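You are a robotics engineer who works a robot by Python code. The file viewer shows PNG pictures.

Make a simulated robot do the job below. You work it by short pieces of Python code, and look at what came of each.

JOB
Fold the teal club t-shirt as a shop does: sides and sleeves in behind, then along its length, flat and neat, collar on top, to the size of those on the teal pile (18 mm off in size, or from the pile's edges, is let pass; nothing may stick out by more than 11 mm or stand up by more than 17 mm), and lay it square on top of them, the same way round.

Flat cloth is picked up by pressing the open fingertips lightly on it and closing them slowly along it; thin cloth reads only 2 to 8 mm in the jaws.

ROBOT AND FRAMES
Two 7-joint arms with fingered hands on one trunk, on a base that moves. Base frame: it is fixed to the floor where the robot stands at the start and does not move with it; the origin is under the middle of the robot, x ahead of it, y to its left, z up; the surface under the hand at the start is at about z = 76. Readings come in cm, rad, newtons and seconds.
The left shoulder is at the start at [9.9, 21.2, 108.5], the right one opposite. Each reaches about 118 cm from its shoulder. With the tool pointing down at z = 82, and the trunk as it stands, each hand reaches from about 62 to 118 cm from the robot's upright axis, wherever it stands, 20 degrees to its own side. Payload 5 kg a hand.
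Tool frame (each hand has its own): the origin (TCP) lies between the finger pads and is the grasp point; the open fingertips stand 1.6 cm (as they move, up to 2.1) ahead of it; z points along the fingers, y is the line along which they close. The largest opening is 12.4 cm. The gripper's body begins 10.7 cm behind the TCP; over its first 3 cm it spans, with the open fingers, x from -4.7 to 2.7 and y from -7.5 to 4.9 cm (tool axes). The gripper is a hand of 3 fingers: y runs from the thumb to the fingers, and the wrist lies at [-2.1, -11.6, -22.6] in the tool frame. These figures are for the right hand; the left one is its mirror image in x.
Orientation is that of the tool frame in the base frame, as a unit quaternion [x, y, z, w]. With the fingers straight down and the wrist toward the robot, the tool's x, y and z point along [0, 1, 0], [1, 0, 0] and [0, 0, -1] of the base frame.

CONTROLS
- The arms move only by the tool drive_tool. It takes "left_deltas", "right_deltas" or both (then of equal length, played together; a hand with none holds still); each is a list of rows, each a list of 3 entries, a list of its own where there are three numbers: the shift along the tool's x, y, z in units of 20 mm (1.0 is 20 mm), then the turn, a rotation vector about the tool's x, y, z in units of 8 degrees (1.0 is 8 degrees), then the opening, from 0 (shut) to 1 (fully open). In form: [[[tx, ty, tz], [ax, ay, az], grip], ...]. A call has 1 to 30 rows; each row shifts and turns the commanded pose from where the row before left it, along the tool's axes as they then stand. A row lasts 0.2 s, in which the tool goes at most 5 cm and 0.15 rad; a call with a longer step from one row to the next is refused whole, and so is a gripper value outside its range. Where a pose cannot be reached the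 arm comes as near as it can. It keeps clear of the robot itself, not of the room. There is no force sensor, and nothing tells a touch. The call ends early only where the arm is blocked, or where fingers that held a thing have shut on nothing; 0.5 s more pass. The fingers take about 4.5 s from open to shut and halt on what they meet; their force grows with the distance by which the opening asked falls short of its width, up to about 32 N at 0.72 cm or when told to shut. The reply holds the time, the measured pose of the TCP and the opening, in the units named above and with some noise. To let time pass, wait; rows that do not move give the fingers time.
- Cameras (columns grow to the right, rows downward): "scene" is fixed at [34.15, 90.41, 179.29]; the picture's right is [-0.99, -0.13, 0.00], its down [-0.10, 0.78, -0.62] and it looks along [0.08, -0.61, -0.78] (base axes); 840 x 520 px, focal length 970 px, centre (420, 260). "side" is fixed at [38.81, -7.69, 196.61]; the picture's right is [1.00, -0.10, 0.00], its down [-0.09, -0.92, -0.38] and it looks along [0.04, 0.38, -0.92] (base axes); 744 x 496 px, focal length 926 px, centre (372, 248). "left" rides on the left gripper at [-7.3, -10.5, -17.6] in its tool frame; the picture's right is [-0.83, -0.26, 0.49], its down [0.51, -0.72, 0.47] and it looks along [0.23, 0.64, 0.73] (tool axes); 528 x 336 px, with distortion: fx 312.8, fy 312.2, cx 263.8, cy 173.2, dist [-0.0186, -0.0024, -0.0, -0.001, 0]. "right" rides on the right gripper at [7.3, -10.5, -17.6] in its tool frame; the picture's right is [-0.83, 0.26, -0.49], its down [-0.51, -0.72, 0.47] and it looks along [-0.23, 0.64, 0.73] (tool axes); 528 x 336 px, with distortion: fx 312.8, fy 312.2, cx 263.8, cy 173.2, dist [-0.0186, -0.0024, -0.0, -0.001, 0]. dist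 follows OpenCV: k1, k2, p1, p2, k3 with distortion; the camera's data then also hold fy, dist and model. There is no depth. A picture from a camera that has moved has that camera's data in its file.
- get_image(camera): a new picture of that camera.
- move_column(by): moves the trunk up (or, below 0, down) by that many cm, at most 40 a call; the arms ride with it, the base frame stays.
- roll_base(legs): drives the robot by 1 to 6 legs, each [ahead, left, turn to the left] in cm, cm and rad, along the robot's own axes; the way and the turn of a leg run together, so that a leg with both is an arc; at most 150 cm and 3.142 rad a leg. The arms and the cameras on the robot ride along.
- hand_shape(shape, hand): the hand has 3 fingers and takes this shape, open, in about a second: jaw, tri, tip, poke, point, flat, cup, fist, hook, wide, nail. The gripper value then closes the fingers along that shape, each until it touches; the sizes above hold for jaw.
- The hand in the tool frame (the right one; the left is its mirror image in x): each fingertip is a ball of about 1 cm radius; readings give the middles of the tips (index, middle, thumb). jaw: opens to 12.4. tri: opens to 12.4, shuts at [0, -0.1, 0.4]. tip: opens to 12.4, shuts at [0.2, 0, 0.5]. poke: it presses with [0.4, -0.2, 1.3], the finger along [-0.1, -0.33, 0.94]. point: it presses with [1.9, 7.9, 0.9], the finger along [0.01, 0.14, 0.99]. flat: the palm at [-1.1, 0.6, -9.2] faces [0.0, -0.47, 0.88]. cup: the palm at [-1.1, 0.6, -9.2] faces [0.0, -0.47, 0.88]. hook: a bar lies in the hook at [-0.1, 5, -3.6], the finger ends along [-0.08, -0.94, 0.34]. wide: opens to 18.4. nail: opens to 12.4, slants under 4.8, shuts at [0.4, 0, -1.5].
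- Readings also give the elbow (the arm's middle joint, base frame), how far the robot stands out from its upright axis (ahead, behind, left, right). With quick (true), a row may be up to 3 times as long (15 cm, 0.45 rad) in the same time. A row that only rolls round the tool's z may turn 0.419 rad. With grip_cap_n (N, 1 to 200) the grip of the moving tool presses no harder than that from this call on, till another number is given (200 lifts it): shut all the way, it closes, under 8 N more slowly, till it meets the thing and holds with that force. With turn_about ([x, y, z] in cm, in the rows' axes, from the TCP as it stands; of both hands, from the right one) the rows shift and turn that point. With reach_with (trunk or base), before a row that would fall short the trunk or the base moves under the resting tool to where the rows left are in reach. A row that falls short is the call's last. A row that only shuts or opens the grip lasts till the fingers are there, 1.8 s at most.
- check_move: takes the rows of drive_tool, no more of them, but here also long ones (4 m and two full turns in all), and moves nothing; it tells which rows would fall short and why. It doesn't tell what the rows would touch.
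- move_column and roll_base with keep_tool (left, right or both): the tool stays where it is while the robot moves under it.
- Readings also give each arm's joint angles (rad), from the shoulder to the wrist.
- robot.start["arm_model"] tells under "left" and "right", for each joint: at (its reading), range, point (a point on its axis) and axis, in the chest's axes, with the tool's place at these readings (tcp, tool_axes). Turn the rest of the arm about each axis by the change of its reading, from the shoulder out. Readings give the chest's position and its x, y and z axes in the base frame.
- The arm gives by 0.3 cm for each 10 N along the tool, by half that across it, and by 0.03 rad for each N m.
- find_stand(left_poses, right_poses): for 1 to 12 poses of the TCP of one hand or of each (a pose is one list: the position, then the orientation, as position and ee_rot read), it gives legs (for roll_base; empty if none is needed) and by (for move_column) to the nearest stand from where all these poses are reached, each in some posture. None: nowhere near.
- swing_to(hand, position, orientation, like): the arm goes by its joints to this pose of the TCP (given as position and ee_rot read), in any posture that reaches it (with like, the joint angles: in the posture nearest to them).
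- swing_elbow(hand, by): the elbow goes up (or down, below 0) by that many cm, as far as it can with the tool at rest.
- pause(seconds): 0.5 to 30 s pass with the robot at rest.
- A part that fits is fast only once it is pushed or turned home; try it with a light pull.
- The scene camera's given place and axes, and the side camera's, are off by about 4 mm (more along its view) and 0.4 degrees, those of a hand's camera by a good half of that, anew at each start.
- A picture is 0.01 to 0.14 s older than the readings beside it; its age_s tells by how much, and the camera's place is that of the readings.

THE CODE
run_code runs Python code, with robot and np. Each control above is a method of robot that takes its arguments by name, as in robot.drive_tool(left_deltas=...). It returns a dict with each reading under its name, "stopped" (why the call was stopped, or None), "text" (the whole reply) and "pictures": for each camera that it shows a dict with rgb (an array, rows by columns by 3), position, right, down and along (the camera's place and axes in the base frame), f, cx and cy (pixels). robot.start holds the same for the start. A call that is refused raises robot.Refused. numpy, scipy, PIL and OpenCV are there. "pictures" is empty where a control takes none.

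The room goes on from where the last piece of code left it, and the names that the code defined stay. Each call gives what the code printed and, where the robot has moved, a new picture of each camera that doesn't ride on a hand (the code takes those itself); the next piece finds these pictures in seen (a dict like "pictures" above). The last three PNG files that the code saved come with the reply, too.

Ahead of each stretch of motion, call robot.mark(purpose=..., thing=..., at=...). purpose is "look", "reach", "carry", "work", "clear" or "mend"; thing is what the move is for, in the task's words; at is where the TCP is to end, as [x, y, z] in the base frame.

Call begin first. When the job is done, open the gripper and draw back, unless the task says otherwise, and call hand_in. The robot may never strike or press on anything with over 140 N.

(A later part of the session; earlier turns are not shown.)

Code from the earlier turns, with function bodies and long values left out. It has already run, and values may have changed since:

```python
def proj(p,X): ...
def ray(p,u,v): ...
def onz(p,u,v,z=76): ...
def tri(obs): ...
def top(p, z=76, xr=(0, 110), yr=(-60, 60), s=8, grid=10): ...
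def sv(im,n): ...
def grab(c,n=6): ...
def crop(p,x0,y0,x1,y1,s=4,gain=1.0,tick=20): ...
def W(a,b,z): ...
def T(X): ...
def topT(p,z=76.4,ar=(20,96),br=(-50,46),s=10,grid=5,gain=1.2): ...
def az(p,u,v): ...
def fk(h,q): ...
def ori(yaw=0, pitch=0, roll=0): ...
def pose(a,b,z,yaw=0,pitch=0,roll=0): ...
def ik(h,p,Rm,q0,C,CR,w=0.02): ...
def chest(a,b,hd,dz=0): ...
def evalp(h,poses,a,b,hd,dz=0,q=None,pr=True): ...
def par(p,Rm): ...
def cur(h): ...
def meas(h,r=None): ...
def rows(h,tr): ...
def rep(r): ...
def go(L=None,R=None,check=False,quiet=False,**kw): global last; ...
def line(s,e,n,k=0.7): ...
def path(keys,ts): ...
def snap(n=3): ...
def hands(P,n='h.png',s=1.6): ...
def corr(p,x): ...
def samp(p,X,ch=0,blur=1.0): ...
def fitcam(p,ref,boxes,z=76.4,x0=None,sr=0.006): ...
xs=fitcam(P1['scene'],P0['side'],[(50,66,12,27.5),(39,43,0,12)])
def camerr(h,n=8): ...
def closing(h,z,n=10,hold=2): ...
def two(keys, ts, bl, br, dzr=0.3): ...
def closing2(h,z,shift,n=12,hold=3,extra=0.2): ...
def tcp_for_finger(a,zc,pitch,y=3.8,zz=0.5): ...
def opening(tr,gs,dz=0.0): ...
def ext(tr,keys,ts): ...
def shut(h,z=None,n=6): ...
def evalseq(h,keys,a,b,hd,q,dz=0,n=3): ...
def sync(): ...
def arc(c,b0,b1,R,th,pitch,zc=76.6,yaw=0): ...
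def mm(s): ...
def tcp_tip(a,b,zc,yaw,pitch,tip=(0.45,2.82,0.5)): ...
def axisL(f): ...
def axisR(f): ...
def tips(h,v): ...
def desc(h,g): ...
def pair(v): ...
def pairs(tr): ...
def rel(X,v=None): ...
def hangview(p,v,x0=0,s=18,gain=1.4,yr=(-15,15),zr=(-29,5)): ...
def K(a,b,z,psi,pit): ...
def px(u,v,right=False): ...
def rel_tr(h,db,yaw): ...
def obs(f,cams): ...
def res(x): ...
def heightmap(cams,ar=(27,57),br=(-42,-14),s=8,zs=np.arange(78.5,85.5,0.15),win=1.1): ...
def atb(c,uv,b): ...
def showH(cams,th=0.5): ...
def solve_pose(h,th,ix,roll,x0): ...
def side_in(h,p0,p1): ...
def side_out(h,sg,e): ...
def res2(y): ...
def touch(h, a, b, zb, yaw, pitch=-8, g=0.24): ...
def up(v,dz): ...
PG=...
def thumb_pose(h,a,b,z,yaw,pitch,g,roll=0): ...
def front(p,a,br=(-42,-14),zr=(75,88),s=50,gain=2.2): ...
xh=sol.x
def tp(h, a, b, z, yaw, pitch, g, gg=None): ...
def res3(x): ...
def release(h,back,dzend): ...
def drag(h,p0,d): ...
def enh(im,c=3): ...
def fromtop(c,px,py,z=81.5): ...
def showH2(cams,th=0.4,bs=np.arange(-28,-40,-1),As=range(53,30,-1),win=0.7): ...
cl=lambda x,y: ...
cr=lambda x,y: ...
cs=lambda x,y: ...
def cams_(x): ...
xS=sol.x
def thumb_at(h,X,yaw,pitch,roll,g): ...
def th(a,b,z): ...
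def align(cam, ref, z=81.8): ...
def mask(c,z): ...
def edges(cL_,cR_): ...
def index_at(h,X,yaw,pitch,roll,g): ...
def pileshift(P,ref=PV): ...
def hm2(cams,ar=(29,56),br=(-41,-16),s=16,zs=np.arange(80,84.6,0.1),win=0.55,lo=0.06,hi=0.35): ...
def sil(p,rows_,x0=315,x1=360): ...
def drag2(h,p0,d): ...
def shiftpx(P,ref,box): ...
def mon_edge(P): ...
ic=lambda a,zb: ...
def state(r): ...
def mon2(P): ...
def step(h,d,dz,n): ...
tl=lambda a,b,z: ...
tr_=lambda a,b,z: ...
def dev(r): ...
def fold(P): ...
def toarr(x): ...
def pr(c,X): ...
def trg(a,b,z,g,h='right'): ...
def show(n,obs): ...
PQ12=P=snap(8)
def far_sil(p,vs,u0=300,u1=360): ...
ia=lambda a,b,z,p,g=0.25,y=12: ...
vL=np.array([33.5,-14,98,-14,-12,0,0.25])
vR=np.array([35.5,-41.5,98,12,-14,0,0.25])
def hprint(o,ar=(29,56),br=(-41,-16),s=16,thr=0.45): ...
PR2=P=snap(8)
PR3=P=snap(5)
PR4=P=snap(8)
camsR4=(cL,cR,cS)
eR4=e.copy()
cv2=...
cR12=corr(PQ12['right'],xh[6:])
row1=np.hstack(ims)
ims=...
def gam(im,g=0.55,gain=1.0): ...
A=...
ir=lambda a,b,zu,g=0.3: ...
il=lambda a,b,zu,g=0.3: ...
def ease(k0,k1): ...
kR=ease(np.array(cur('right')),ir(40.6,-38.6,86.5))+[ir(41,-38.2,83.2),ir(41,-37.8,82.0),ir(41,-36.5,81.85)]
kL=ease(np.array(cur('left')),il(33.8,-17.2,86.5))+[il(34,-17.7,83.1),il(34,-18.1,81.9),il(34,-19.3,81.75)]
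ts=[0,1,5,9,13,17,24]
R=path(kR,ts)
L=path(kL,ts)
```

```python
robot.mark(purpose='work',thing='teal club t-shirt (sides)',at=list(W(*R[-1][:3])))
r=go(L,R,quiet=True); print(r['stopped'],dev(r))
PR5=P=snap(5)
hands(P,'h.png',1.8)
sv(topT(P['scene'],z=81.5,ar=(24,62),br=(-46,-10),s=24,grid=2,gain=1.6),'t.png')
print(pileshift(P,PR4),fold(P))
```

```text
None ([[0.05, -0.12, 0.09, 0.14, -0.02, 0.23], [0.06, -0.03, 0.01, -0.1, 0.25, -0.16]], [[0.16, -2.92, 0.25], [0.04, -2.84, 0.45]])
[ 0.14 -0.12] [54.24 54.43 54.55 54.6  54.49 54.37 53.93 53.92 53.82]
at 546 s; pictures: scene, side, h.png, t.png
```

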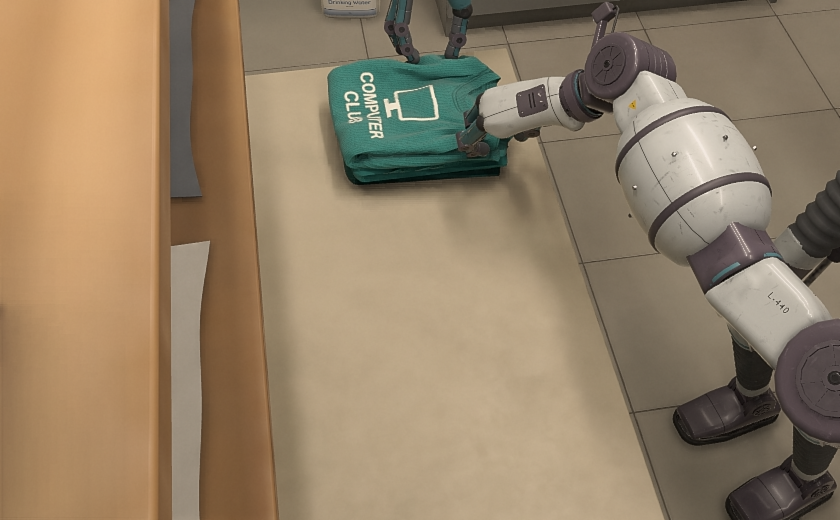

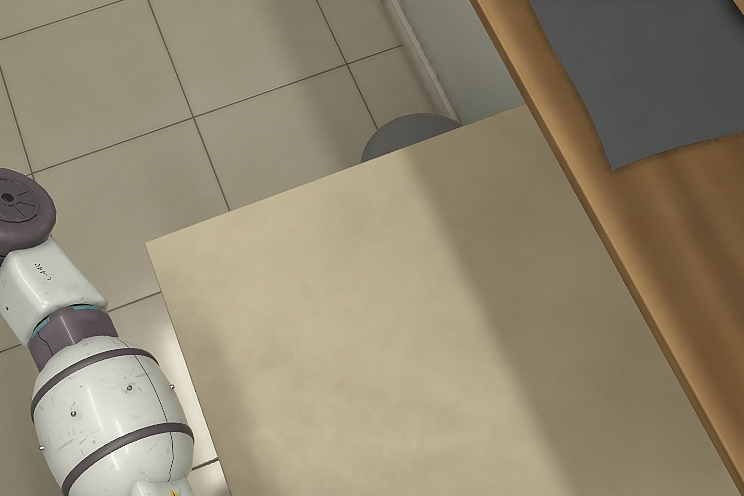

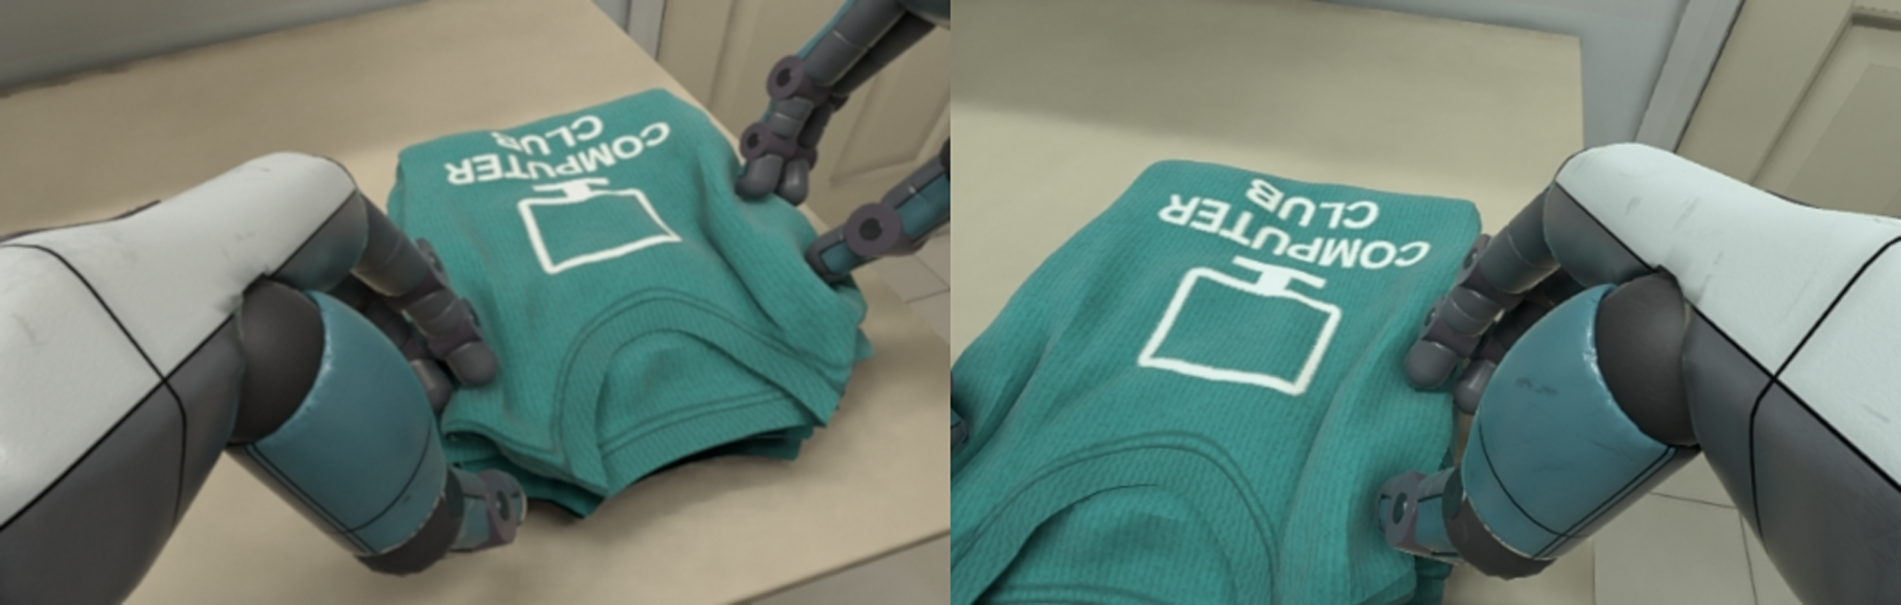

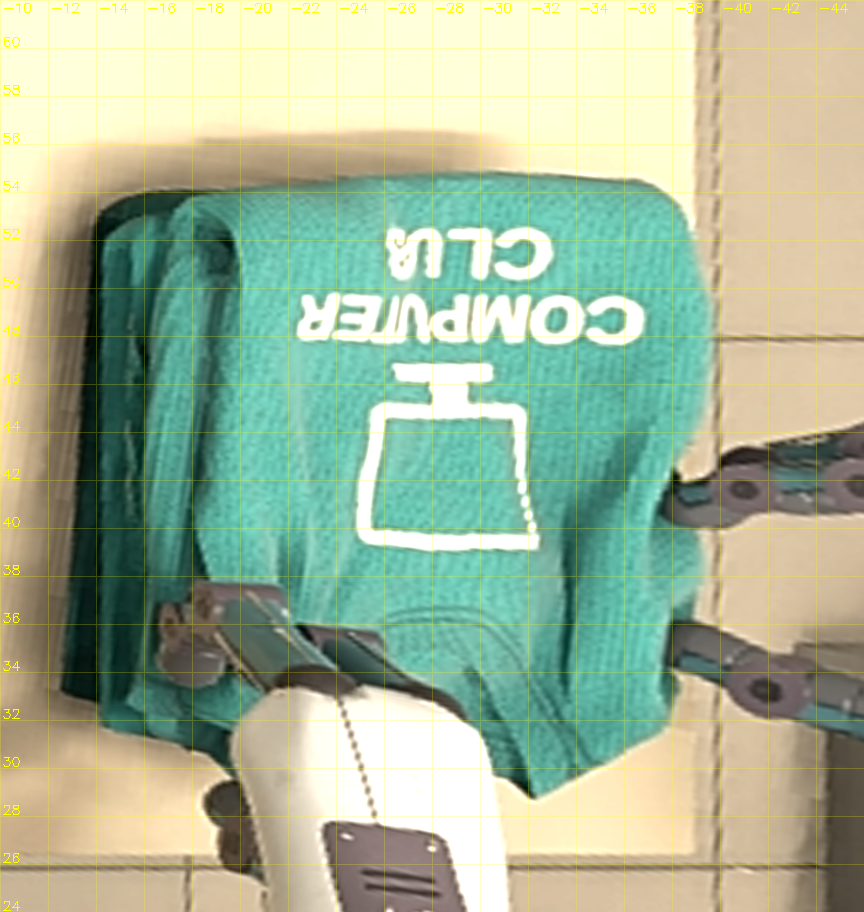

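```python
def back_to_view(h,v):
    k0=np.array(cur(h)); k1=k0.copy(); k1[2]+=1.2; k2=k0.copy(); k2[2]+=4.5
    return path([k0,k1,k2,k2+0.55*(v-k2),k2+0.95*(v-k2),v],[0,3,6,10,14,15])
def survey(P,ref=None):
    cL=corr(P['left'],xS[:6]); cR=corr(P['right'],xS[6:]); cS=corr(P['scene'],xs)
    e=edges(cL,cR); print(np.hstack([e,e[:,1:2]-e[:,2:3]]+([ref[:,1:]] if ref is not None else [])).round(2))
    o=hm2([cL,cR]); hprint(o)
    sv(np.hstack([np.array(topT(c,z=81.8,ar=(26,57),br=(-43,-14),s=28,grid=2,gain=1.7)) for c in (cL,cR)]),'t.png')
    hands(P,'h.png',1.8); print(fold(P))
    return (cL,cR,cS),e,o
L=back_to_view('left',vL); R=back_to_view('right',vR)
robot.mark(purpose='clear',thing='teal club t-shirt',at=list(W(*vR[:3])))
r=go(L,R,quiet=True); print(r['stopped'],dev(r))
PR6=P=snap(8)
camsR6,eR6,oR6=survey(P,eR4)
```

```text
None ([[0.12, -0.13, 0.13, 0.22, 0.06, -0.1], [-0.05, -0.03, 0.04, -0.03, 0.27, -0.26]], [[0.0, -2.67, 0.47], [0.0, -2.69, 0.43]])
[[ 31.   -17.73 -37.45  19.73 -17.73 -37.45]
 [ 32.   -16.55 -38.65  22.1  -16.6  -38.67]
 [ 33.   -16.7  -38.67  21.98 -16.78 -38.72]
 [ 34.   -16.85 -39.17  22.32 -16.92 -38.95]
 [ 35.   -16.98 -39.33  22.35 -16.95 -39.03]
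 [ 36.   -17.08 -39.33  22.25 -16.95 -39.03]
 [ 37.   -17.12 -39.08  21.95 -16.98 -39.1 ]
 [ 38.   -17.2  -39.05  21.85 -17.05 -39.12]
 [ 39.   -17.23 -39.03  21.8  -17.18 -39.15]
 [ 40.   -17.2  -38.95  21.75 -17.18 -39.1 ]
 [ 41.   -17.18 -38.8   21.62 -17.2  -39.03]
 [ 42.   -17.12 -38.7   21.58 -17.15 -38.88]
 [ 43.   -17.08 -38.5   21.42 -17.08 -38.78]
 [ 44.   -17.05 -38.53  21.48 -17.08 -38.72]
 [ 45.   -17.08 -38.45  21.38 -17.1  -38.67]
 [ 46.   -17.15 -38.4   21.25 -17.18 -38.6 ]
 [ 47.   -17.28 -38.38  21.1  -17.28 -38.48]
 [ 48.   -17.45 -38.33  20.88 -17.45 -38.38]
 [ 49.   -17.6  -38.3   20.7  -17.6  -38.4 ]
 [ 50.   -17.65 -38.5   20.85 -17.65 -38.55]
 [ 51.   -18.35 -38.45  20.1  -18.38 -38.5 ]
 [ 52.   -18.6  -38.33  19.73 -18.62 -38.35]
 [ 53.   -19.   -38.17  19.17 -19.   -38.2 ]
 [ 54.   -27.95 -37.8    9.85 -27.72 -37.85]]
      -17  -18  -19  -20  -21  -22  -23  -24  -25  -26  -27  -28  -29  -30  -31  -32  -33  -34  -35  -36  -37  -38  -39  -40
  54    .    .    .    .    .    .    .    .    .    .    .  0.7  0.8  1.0  0.9    .    .    .    .    .    .    .    .    .
  53    .    .    .    .  1.7    .    .    .    .    .  1.0  0.8  0.8  1.1  1.1  1.2  1.4  1.5  1.6  1.8  1.8    .    .    .
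  52    .    .    .  1.9  1.9  2.0  2.1  2.0    .    .    .  2.6    .  3.5    .    .  1.5  1.5  1.6  1.8  2.0    .    .    .
  51    .    .  1.9  1.9  1.9  2.0  2.1  2.1  1.9    .    .    .  0.7    .    .    .  1.4  1.5  1.6  1.7  2.1    .    .    .
  50    .    .  1.5  1.9  1.9  2.0  2.0  2.0    .    .    .    .  0.7    .    .    .  1.3  1.4  1.6  1.8  2.1  2.1    .    .
  49    .    .  1.6  1.9  2.0    .    .    .    .    .    .    .    .    .    .    .    .    .    .  2.1  2.3  2.3    .    .
  48    .  1.3  1.7  2.0  2.0  1.4    .  1.1    .    .    .    .    .    .    .    .    .    .    .  2.4  2.7    .    .    .
  47    .  1.7  1.8  2.1  2.0  1.7  1.5  1.4  1.4  1.3    .    .    .    .  0.9  1.0  1.2  1.3  2.3  2.5    .    .    .    .
  46    .  1.8  1.9  2.2  2.0  1.7  1.5  1.6  1.5    .    .    .    .    .  1.0  1.0  1.2  1.4  2.1  2.3  2.9    .    .    .
  45    .    .  2.2  2.2  2.1  1.7  1.6  1.7    .    .    .    .    .    .    .  1.0  1.3  1.6  2.2  2.4  3.1    .    .    .
  44    .    .  2.3  2.3  2.2  1.7  1.7  1.8    .  1.5  1.3  1.3  1.4  1.5  1.3    .  1.5  1.8  2.4  3.1  3.2    .    .    .
  43    .    .  2.3  2.4  2.2  1.8  1.8  1.8    .  1.5  1.3  1.3  1.5  1.6  1.6    .  1.4  1.9  2.6  3.2  2.6  2.1    .    .
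  42    .    .  2.3  2.4  2.2  1.8  1.8  1.6    .  1.4  1.4  1.5  1.6  1.8  1.6    .  1.3  2.4  3.0  3.2  2.7  2.3    .    .
  41    .  1.7  2.3  2.3  2.3  1.9  1.9  1.7    .  1.5  1.6  1.7  1.8  1.9  1.8    .  1.3  2.2  3.0  3.2  2.8  2.7    .    .
  40    .  1.7  2.4  2.3  2.2  2.0  1.9  1.4    .  1.8  1.8  1.9  1.9  2.0    .  1.6  1.6  2.2  3.1  3.2  2.8  2.9    .    .
  39    .  2.5  2.4  2.1  2.1  2.0  2.0  1.7  1.9  2.0  2.0  2.0  2.1  2.2  2.1  1.9  2.1  2.2  3.1  3.3  3.0  2.9    .    .
  38    .  2.6  2.5  2.0  2.0  2.0  1.9  1.8  1.9  2.0  2.0  2.0  2.1  2.2  2.1  2.0  2.1  2.1  3.2  3.3  3.1  2.9    .    .
  37    .  2.6  2.5  2.0  2.0  1.9  1.8  1.8  1.8  1.8  1.8  1.9  2.0  2.0  2.0  1.9  2.1  2.1  3.2  3.4  3.2    .    .    .
  36    .  2.5  2.5  1.8  1.8  1.7  1.8  1.9  1.8  1.6  1.6  1.8  1.8  1.8  1.7  1.7  2.0  2.0  3.2  3.4  2.8  2.4    .    .
  35  0.7    .  2.5  2.0  1.7  1.6  1.8  1.9  1.8  1.5  1.4  1.4  1.6  1.6  1.5  1.4  1.9  2.0  3.2  3.2    .  1.9    .    .
  34  1.0  1.1  2.6  1.9  1.7  1.6  1.8  1.9  1.7  1.4  1.3  1.1  1.0  1.1  1.2  1.3  2.0  2.0  3.1  3.2    .  1.9    .    .
  33  1.0    .  2.7  1.9  1.6  1.5  1.6  1.7  1.7  1.4  1.1  0.9  0.8  0.9  0.8  1.1  1.3  2.1  3.0  3.1  2.7  1.4    .    .
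  32    .    .  2.7  2.0  1.5  1.4  1.3  1.4  1.6  1.5  0.1  0.0  0.0  0.1  0.7  0.8  1.4  1.8  2.2  2.1  1.9    .    .    .
  31    .    .  1.0  1.3  1.4  1.3  0.9  0.9  1.0  0.0  0.0  0.0  0.0  0.0  0.6  0.9  1.1  1.8  2.0  2.1    .    .    .    .
  30    .    .    .    .  1.3  1.2  1.0  0.9  0.8  0.0  0.0  0.0  0.0  0.1  0.3  1.1  1.2  1.7    .    .    .    .    .    .
median 81.7999999999999 max 83.4999999999998 p97 83.19999999999982
[54.26 54.45 54.55 54.6  54.47 54.35 53.93 53.91 53.81]
at 550 s; pictures: scene, side, t.png, h.png
```

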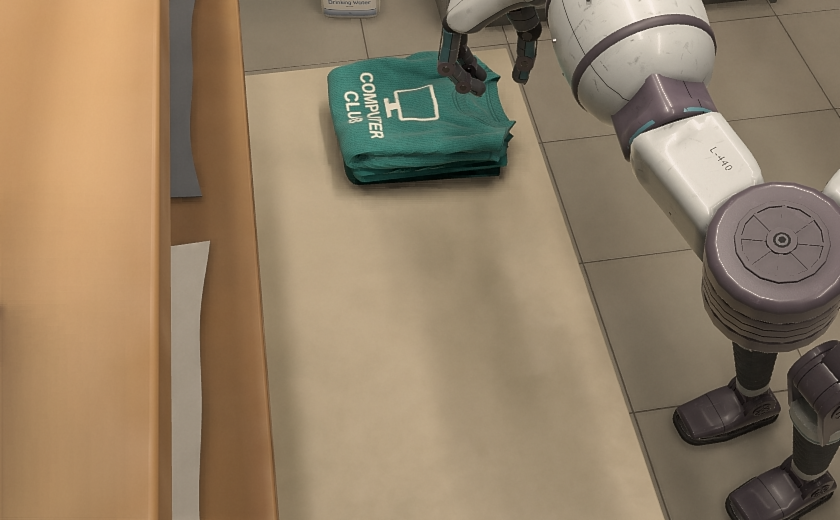

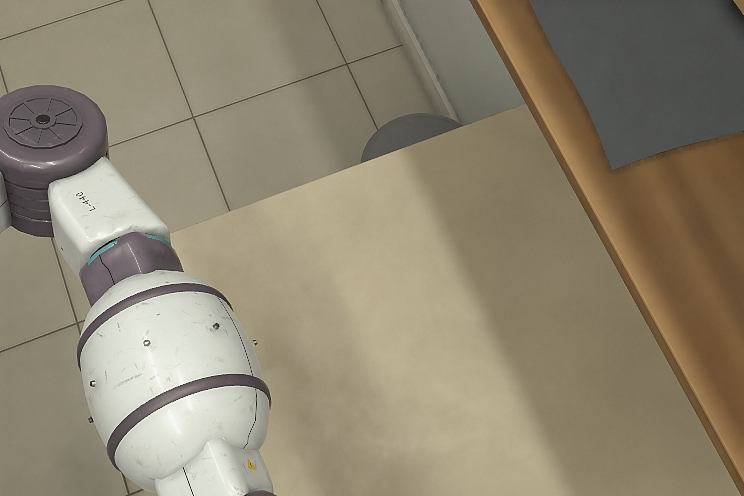

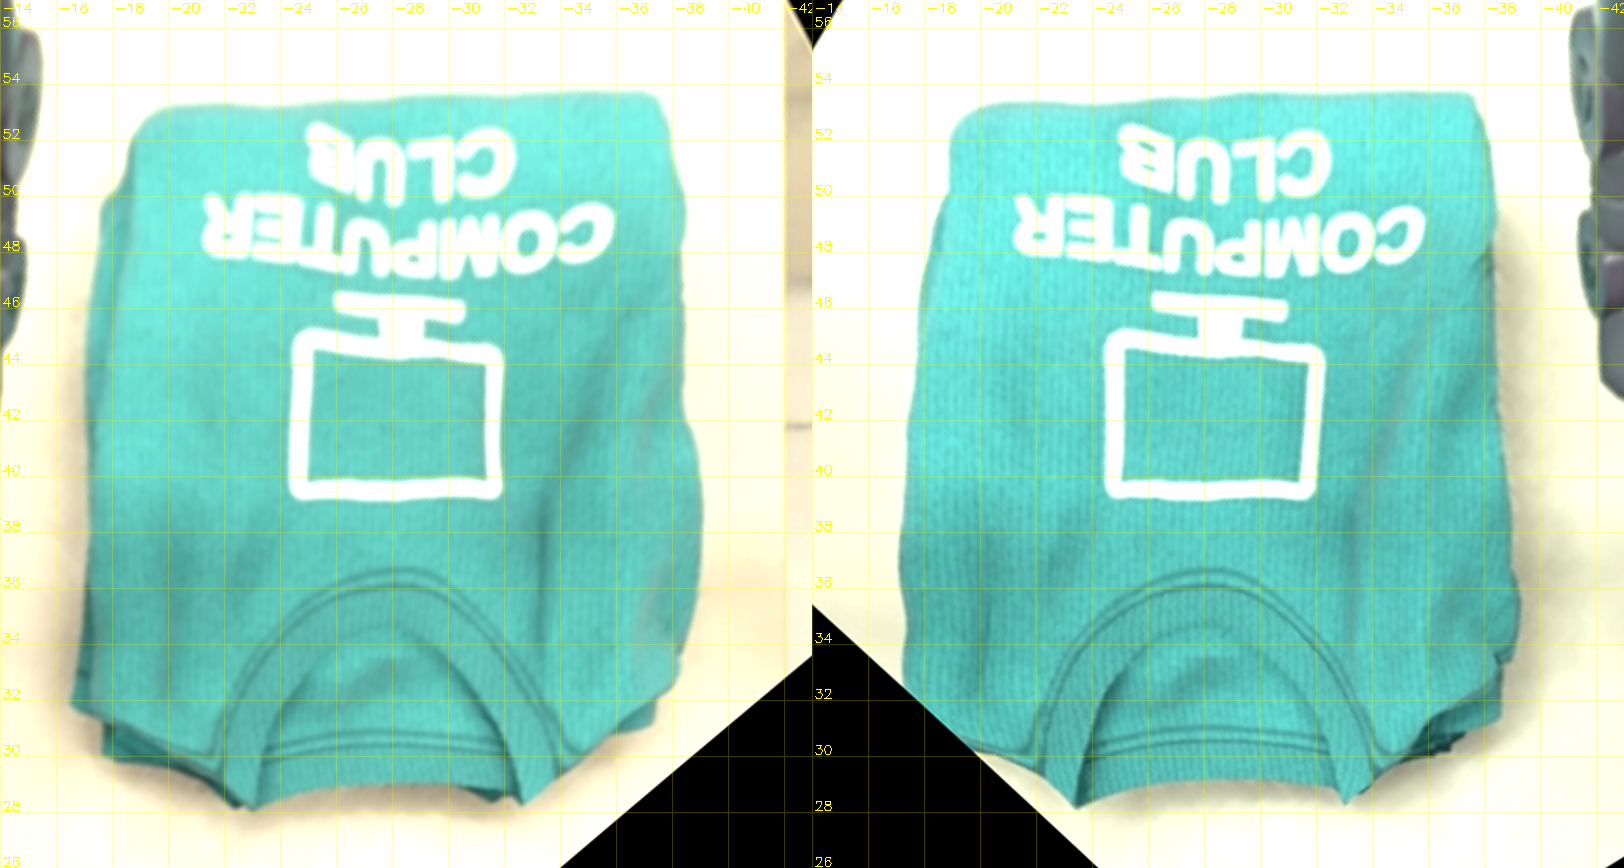

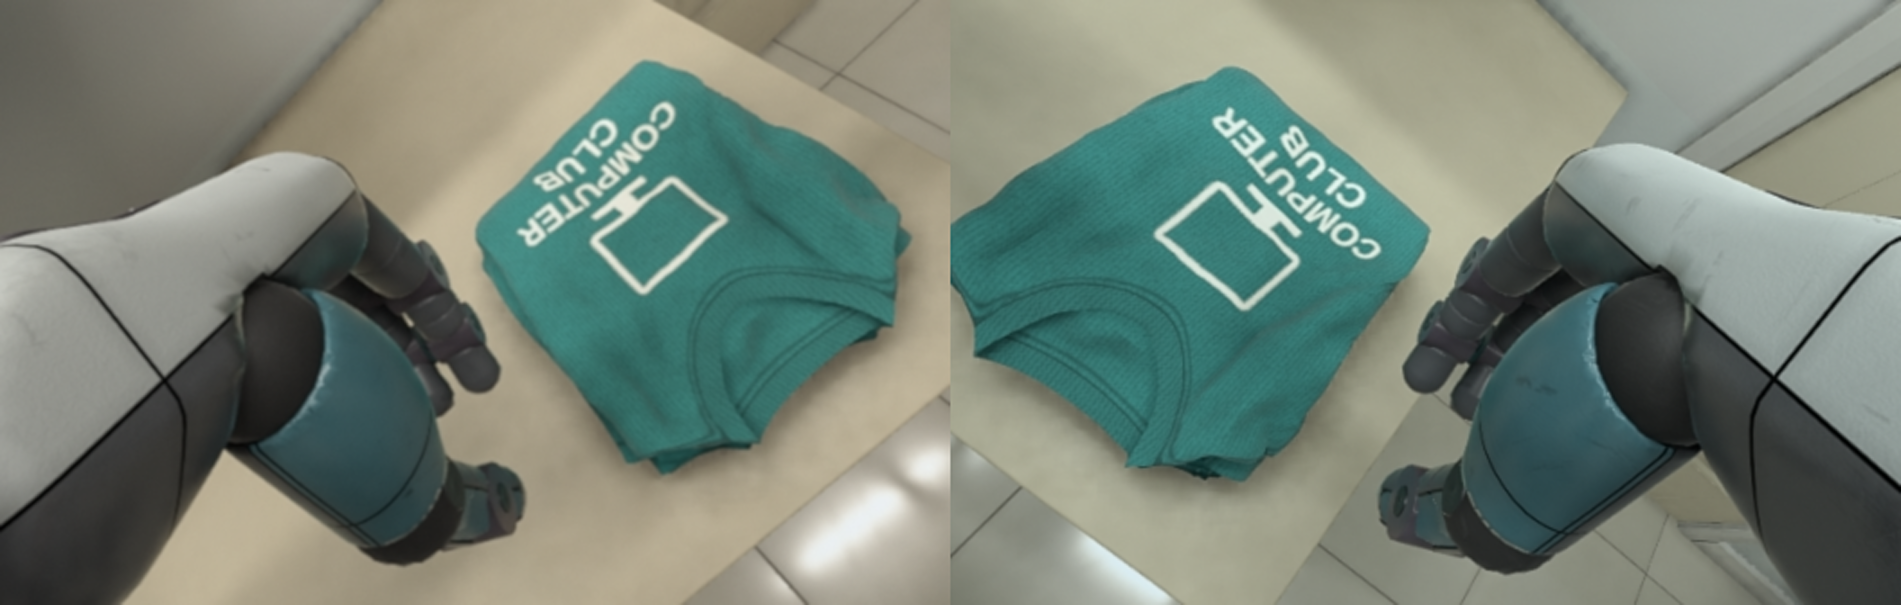

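```python
from scipy.optimize import least_squares
OFF={'left':np.array([-0.2,0.3,0.4]),'right':np.array([0.0,0.0,0.6])}   # told tip minus true ball centre
def two(h,fi,Xf,bt,zt,roll,g):
    Xf=np.array(Xf,float)+OFF[h]; bt=bt+OFF[h][1]; zt=zt+OFF[h][2]
    def f(x):
        t=tips(h,np.array([x[0],x[1],x[2],x[3],x[4],roll,g]))
        return np.r_[t[fi]-Xf,t[2][1]-bt,t[2][2]-zt]
    s=least_squares(f,[Xf[0]-3,Xf[1],Xf[2],0,0]).x
    return np.r_[s,roll,g]
lt=lambda b,z,db=0: two('left',0,(44.3,b,z),b+db,z,-30,0.64)
rp=lambda b,zu: two('right',1,(41.2,b-0.1,zu+1),b,zu+1,26,0.3)
for v,h in [(lt(-15.2,80.3,0.4),'left'),(lt(-18.8,81.1,0.4),'left'),(rp(-35.8,81.3),'right')]: print(np.round(v,1),np.round(np.array(tips(h,v))-OFF[h],1).tolist())
kL=ease(np.array(cur('left')),lt(-13.6,86.0,0.4))+[lt(-14.4,81.6,0.4),lt(-15.1,80.35,0.4)]
kR=ease(np.array(cur('right')),rp(-35.9,87.5))+[rp(-35.9,84.6),rp(-35.9,84.0)]
ts=[0,1,5,10,14,17]
L=path(kL,ts); R=path(kR,ts)
print(np.round(np.abs(np.diff(np.array([kL[0]]+list(L)),axis=0)).max(0),2))
L2=path([kL[-1],lt(-16.2,80.6,0.4),lt(-17.2,81.05,0.4),lt(-18.8,81.1,0.4)],[0,3,6,11])
R2=path([kR[-1],rp(-35.85,81.3),rp(-35.8,81.3)],[0,8,11])
c=go(list(L)+list(L2),list(R)+list(R2),check=True,quiet=True)
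```

```text
[ 39.1 -14.1  80.9   1.9  -2.5 -30.    0.6] [[44.3, -15.2, 80.3], [44.2, -13.1, 79.1], [34.3, -14.8, 80.3]]
[ 39.1 -17.7  81.7   1.9  -2.5 -30.    0.6] [[44.3, -18.8, 81.1], [44.2, -16.7, 79.9], [34.3, -18.4, 81.1]]
[ 38.  -35.4  83.7  13.    7.   26.    0.3] [[40.6, -33.8, 83.4], [41.2, -35.9, 82.3], [35.2, -35.8, 82.3]]
[0.78 0.26 1.57 2.21 1.32 4.15 0.05]
every row is in reach
left fingertips at the last pose, as now bent (base frame): [[45.4, -6.0, 81.7], [44.8, -4.0, 80.5], [40.2, -6.8, 81.6]]
right fingertips at the last pose, as now bent (base frame): [[48.2, -20.9, 83.9], [49.5, -22.8, 82.8], [44.2, -24.2, 83.0]]
at 550 s; pictures: scene, side
```

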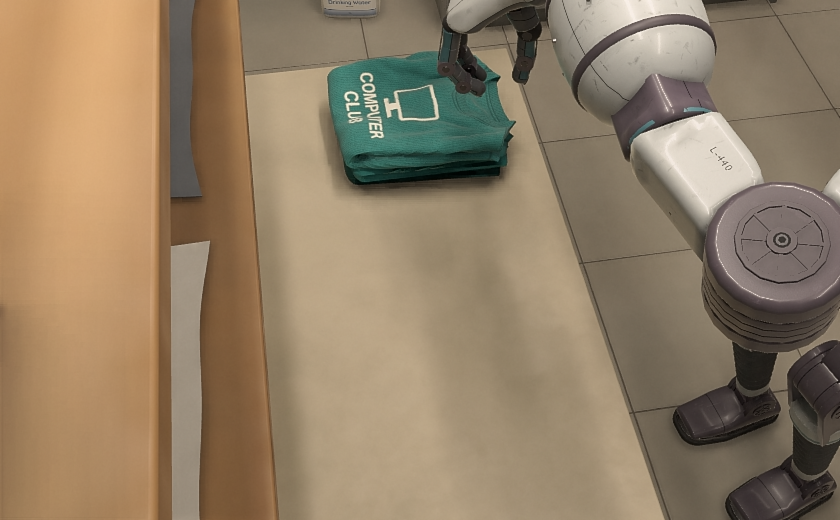

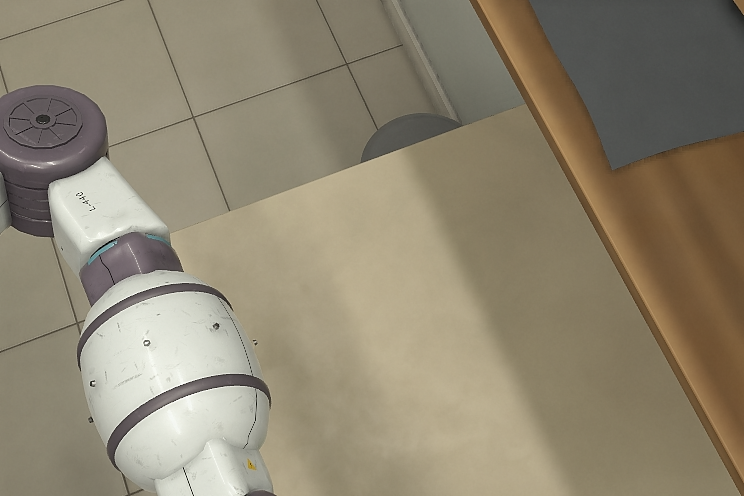

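```python
lt=lambda b,z,db=0.15: two('left',0,(44.3,b,z),b+db,z,-22,0.64)
kL=ease(np.array(cur('left')),lt(-13.6,86.0))+[lt(-14.4,81.6),lt(-15.1,80.35)]
L=path(kL,ts)
robot.mark(purpose='reach',thing='teal club t-shirt (sides)',at=list(W(*L[-1][:3])))
r=go(L,R,quiet=True); print(r['stopped'],dev(r)); print(r['left_fingertips'])
PR7=P=snap(5)
cS=corr(P['scene'],xs)
im=np.array(crop(P['scene'],330,100,540,215,s=7,gain=1.7,tick=20)).copy()
for t in np.array(tips('left',cur('left')))-OFF['left']:
    u,v=pr(cS,W(*t)); cv2.circle(im,(int((u-330)*7),int((v-100)*7)),int(7.0*7),(255,0,0),1)
sv(im,'c.png'); hands(P,'h.png',1.8)
```

```text
None ([[0.14, -0.08, 0.12, -0.11, 0.22, 0.09], [0.04, -0.09, -0.08, -0.09, -0.08, -0.36]], [[0.01, -5.04, 0.41], [0.04, -2.87, 0.4]])
[[-0.91, 4.97, 0.51], [1.6, 4.88, 0.48], [0.01, -5.04, 0.41]]
at 554 s; pictures: scene, side, c.png, h.png
```

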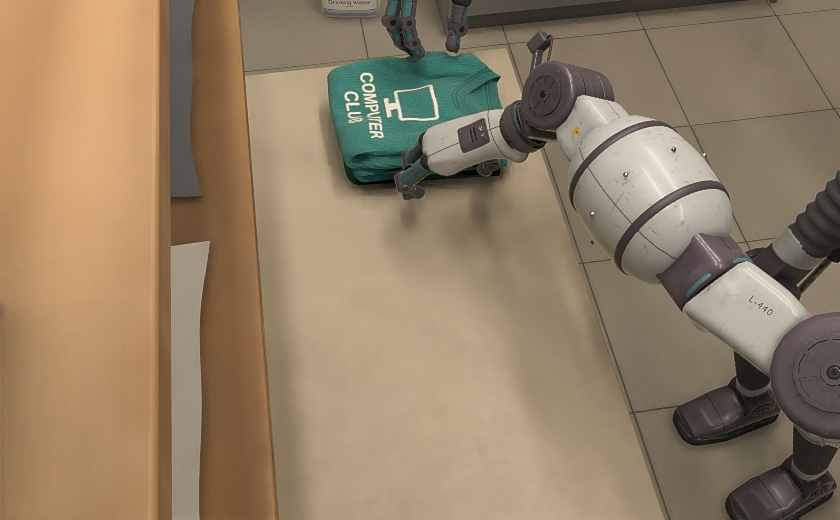

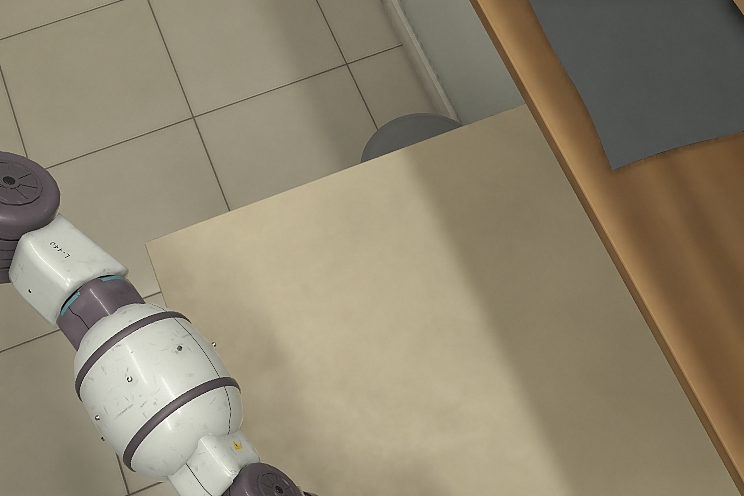

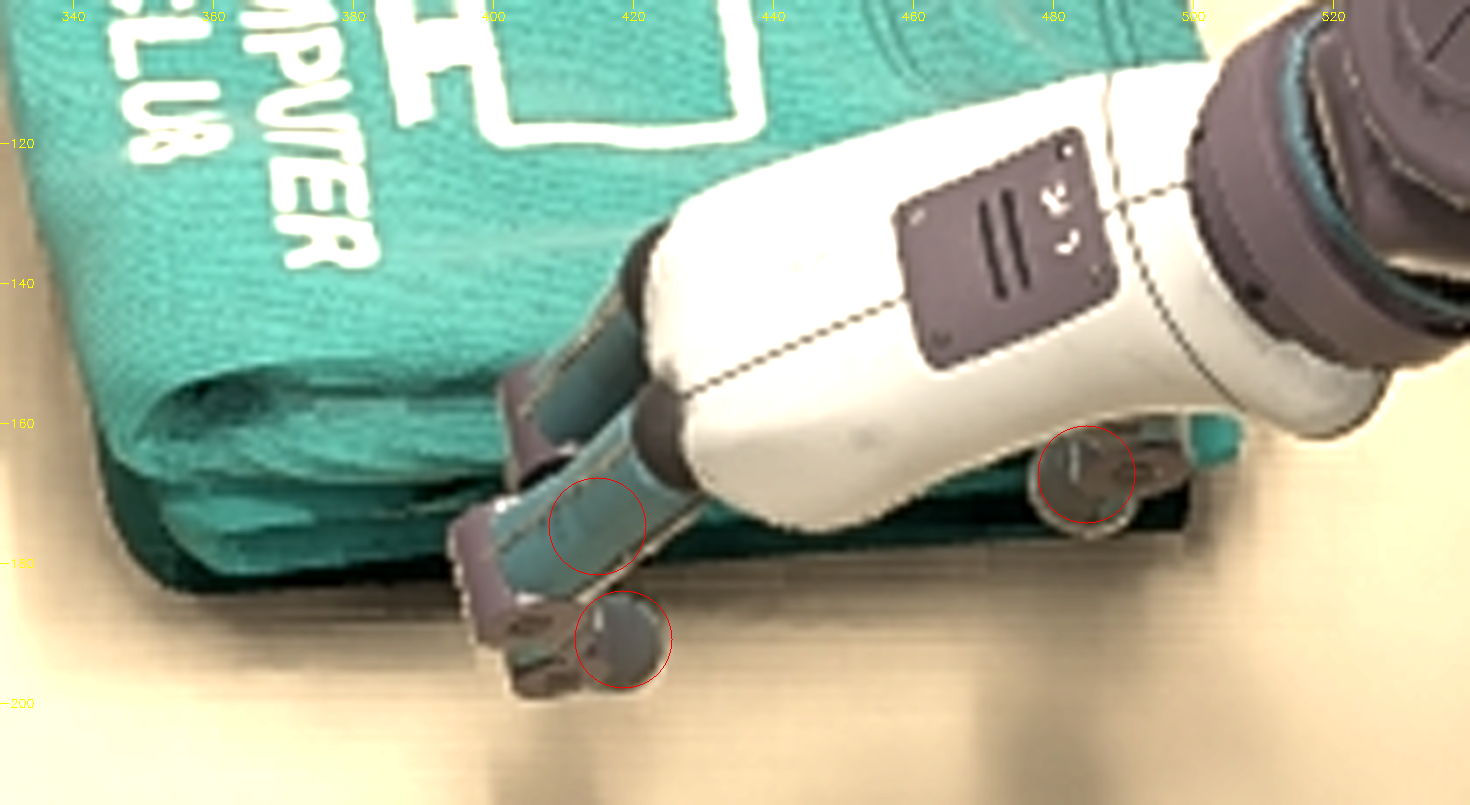

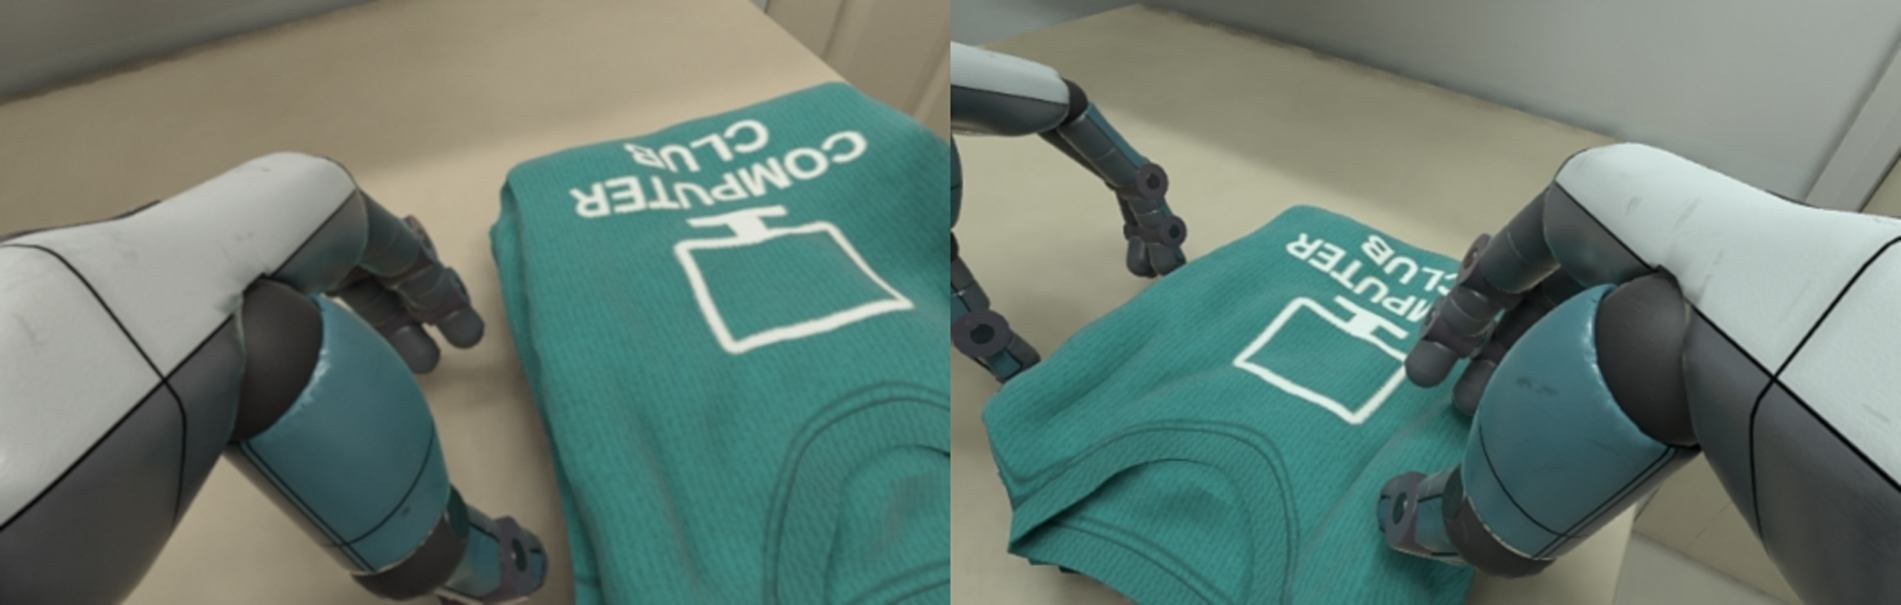

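```python
L2=path([cur('left'),lt(-16.2,80.65),lt(-17.2,81.1),lt(-18.4,81.15)],[0,3,6,11])
R2=path([cur('right'),rp(-35.85,81.3),rp(-35.8,81.25)],[0,8,11])
robot.mark(purpose='work',thing='teal club t-shirt (sides)',at=list(W(*L2[-1][:3])))
r=go(L2,R2,quiet=True); print(r['stopped'],dev(r))
PR8=P=snap(5)
hands(P,'h.png',1.8)
sv(np.vstack([np.array(crop(q['scene'],320,40,540,200,s=5,gain=1.7,tick=20)) for q in (PR7,P)]),'c.png')
print(fold(P))
```

```text
None ([[0.09, -0.08, 0.11, -0.11, 0.22, 0.09], [-0.03, -0.13, -0.03, -0.09, -0.08, -0.36]], [[0.01, -5.04, 0.41], [0.04, -2.87, 0.4]])
[54.25 54.45 54.56 54.59 54.52 54.41 53.85 53.87 53.69]
at 557 s; pictures: scene, side, h.png, c.png
```

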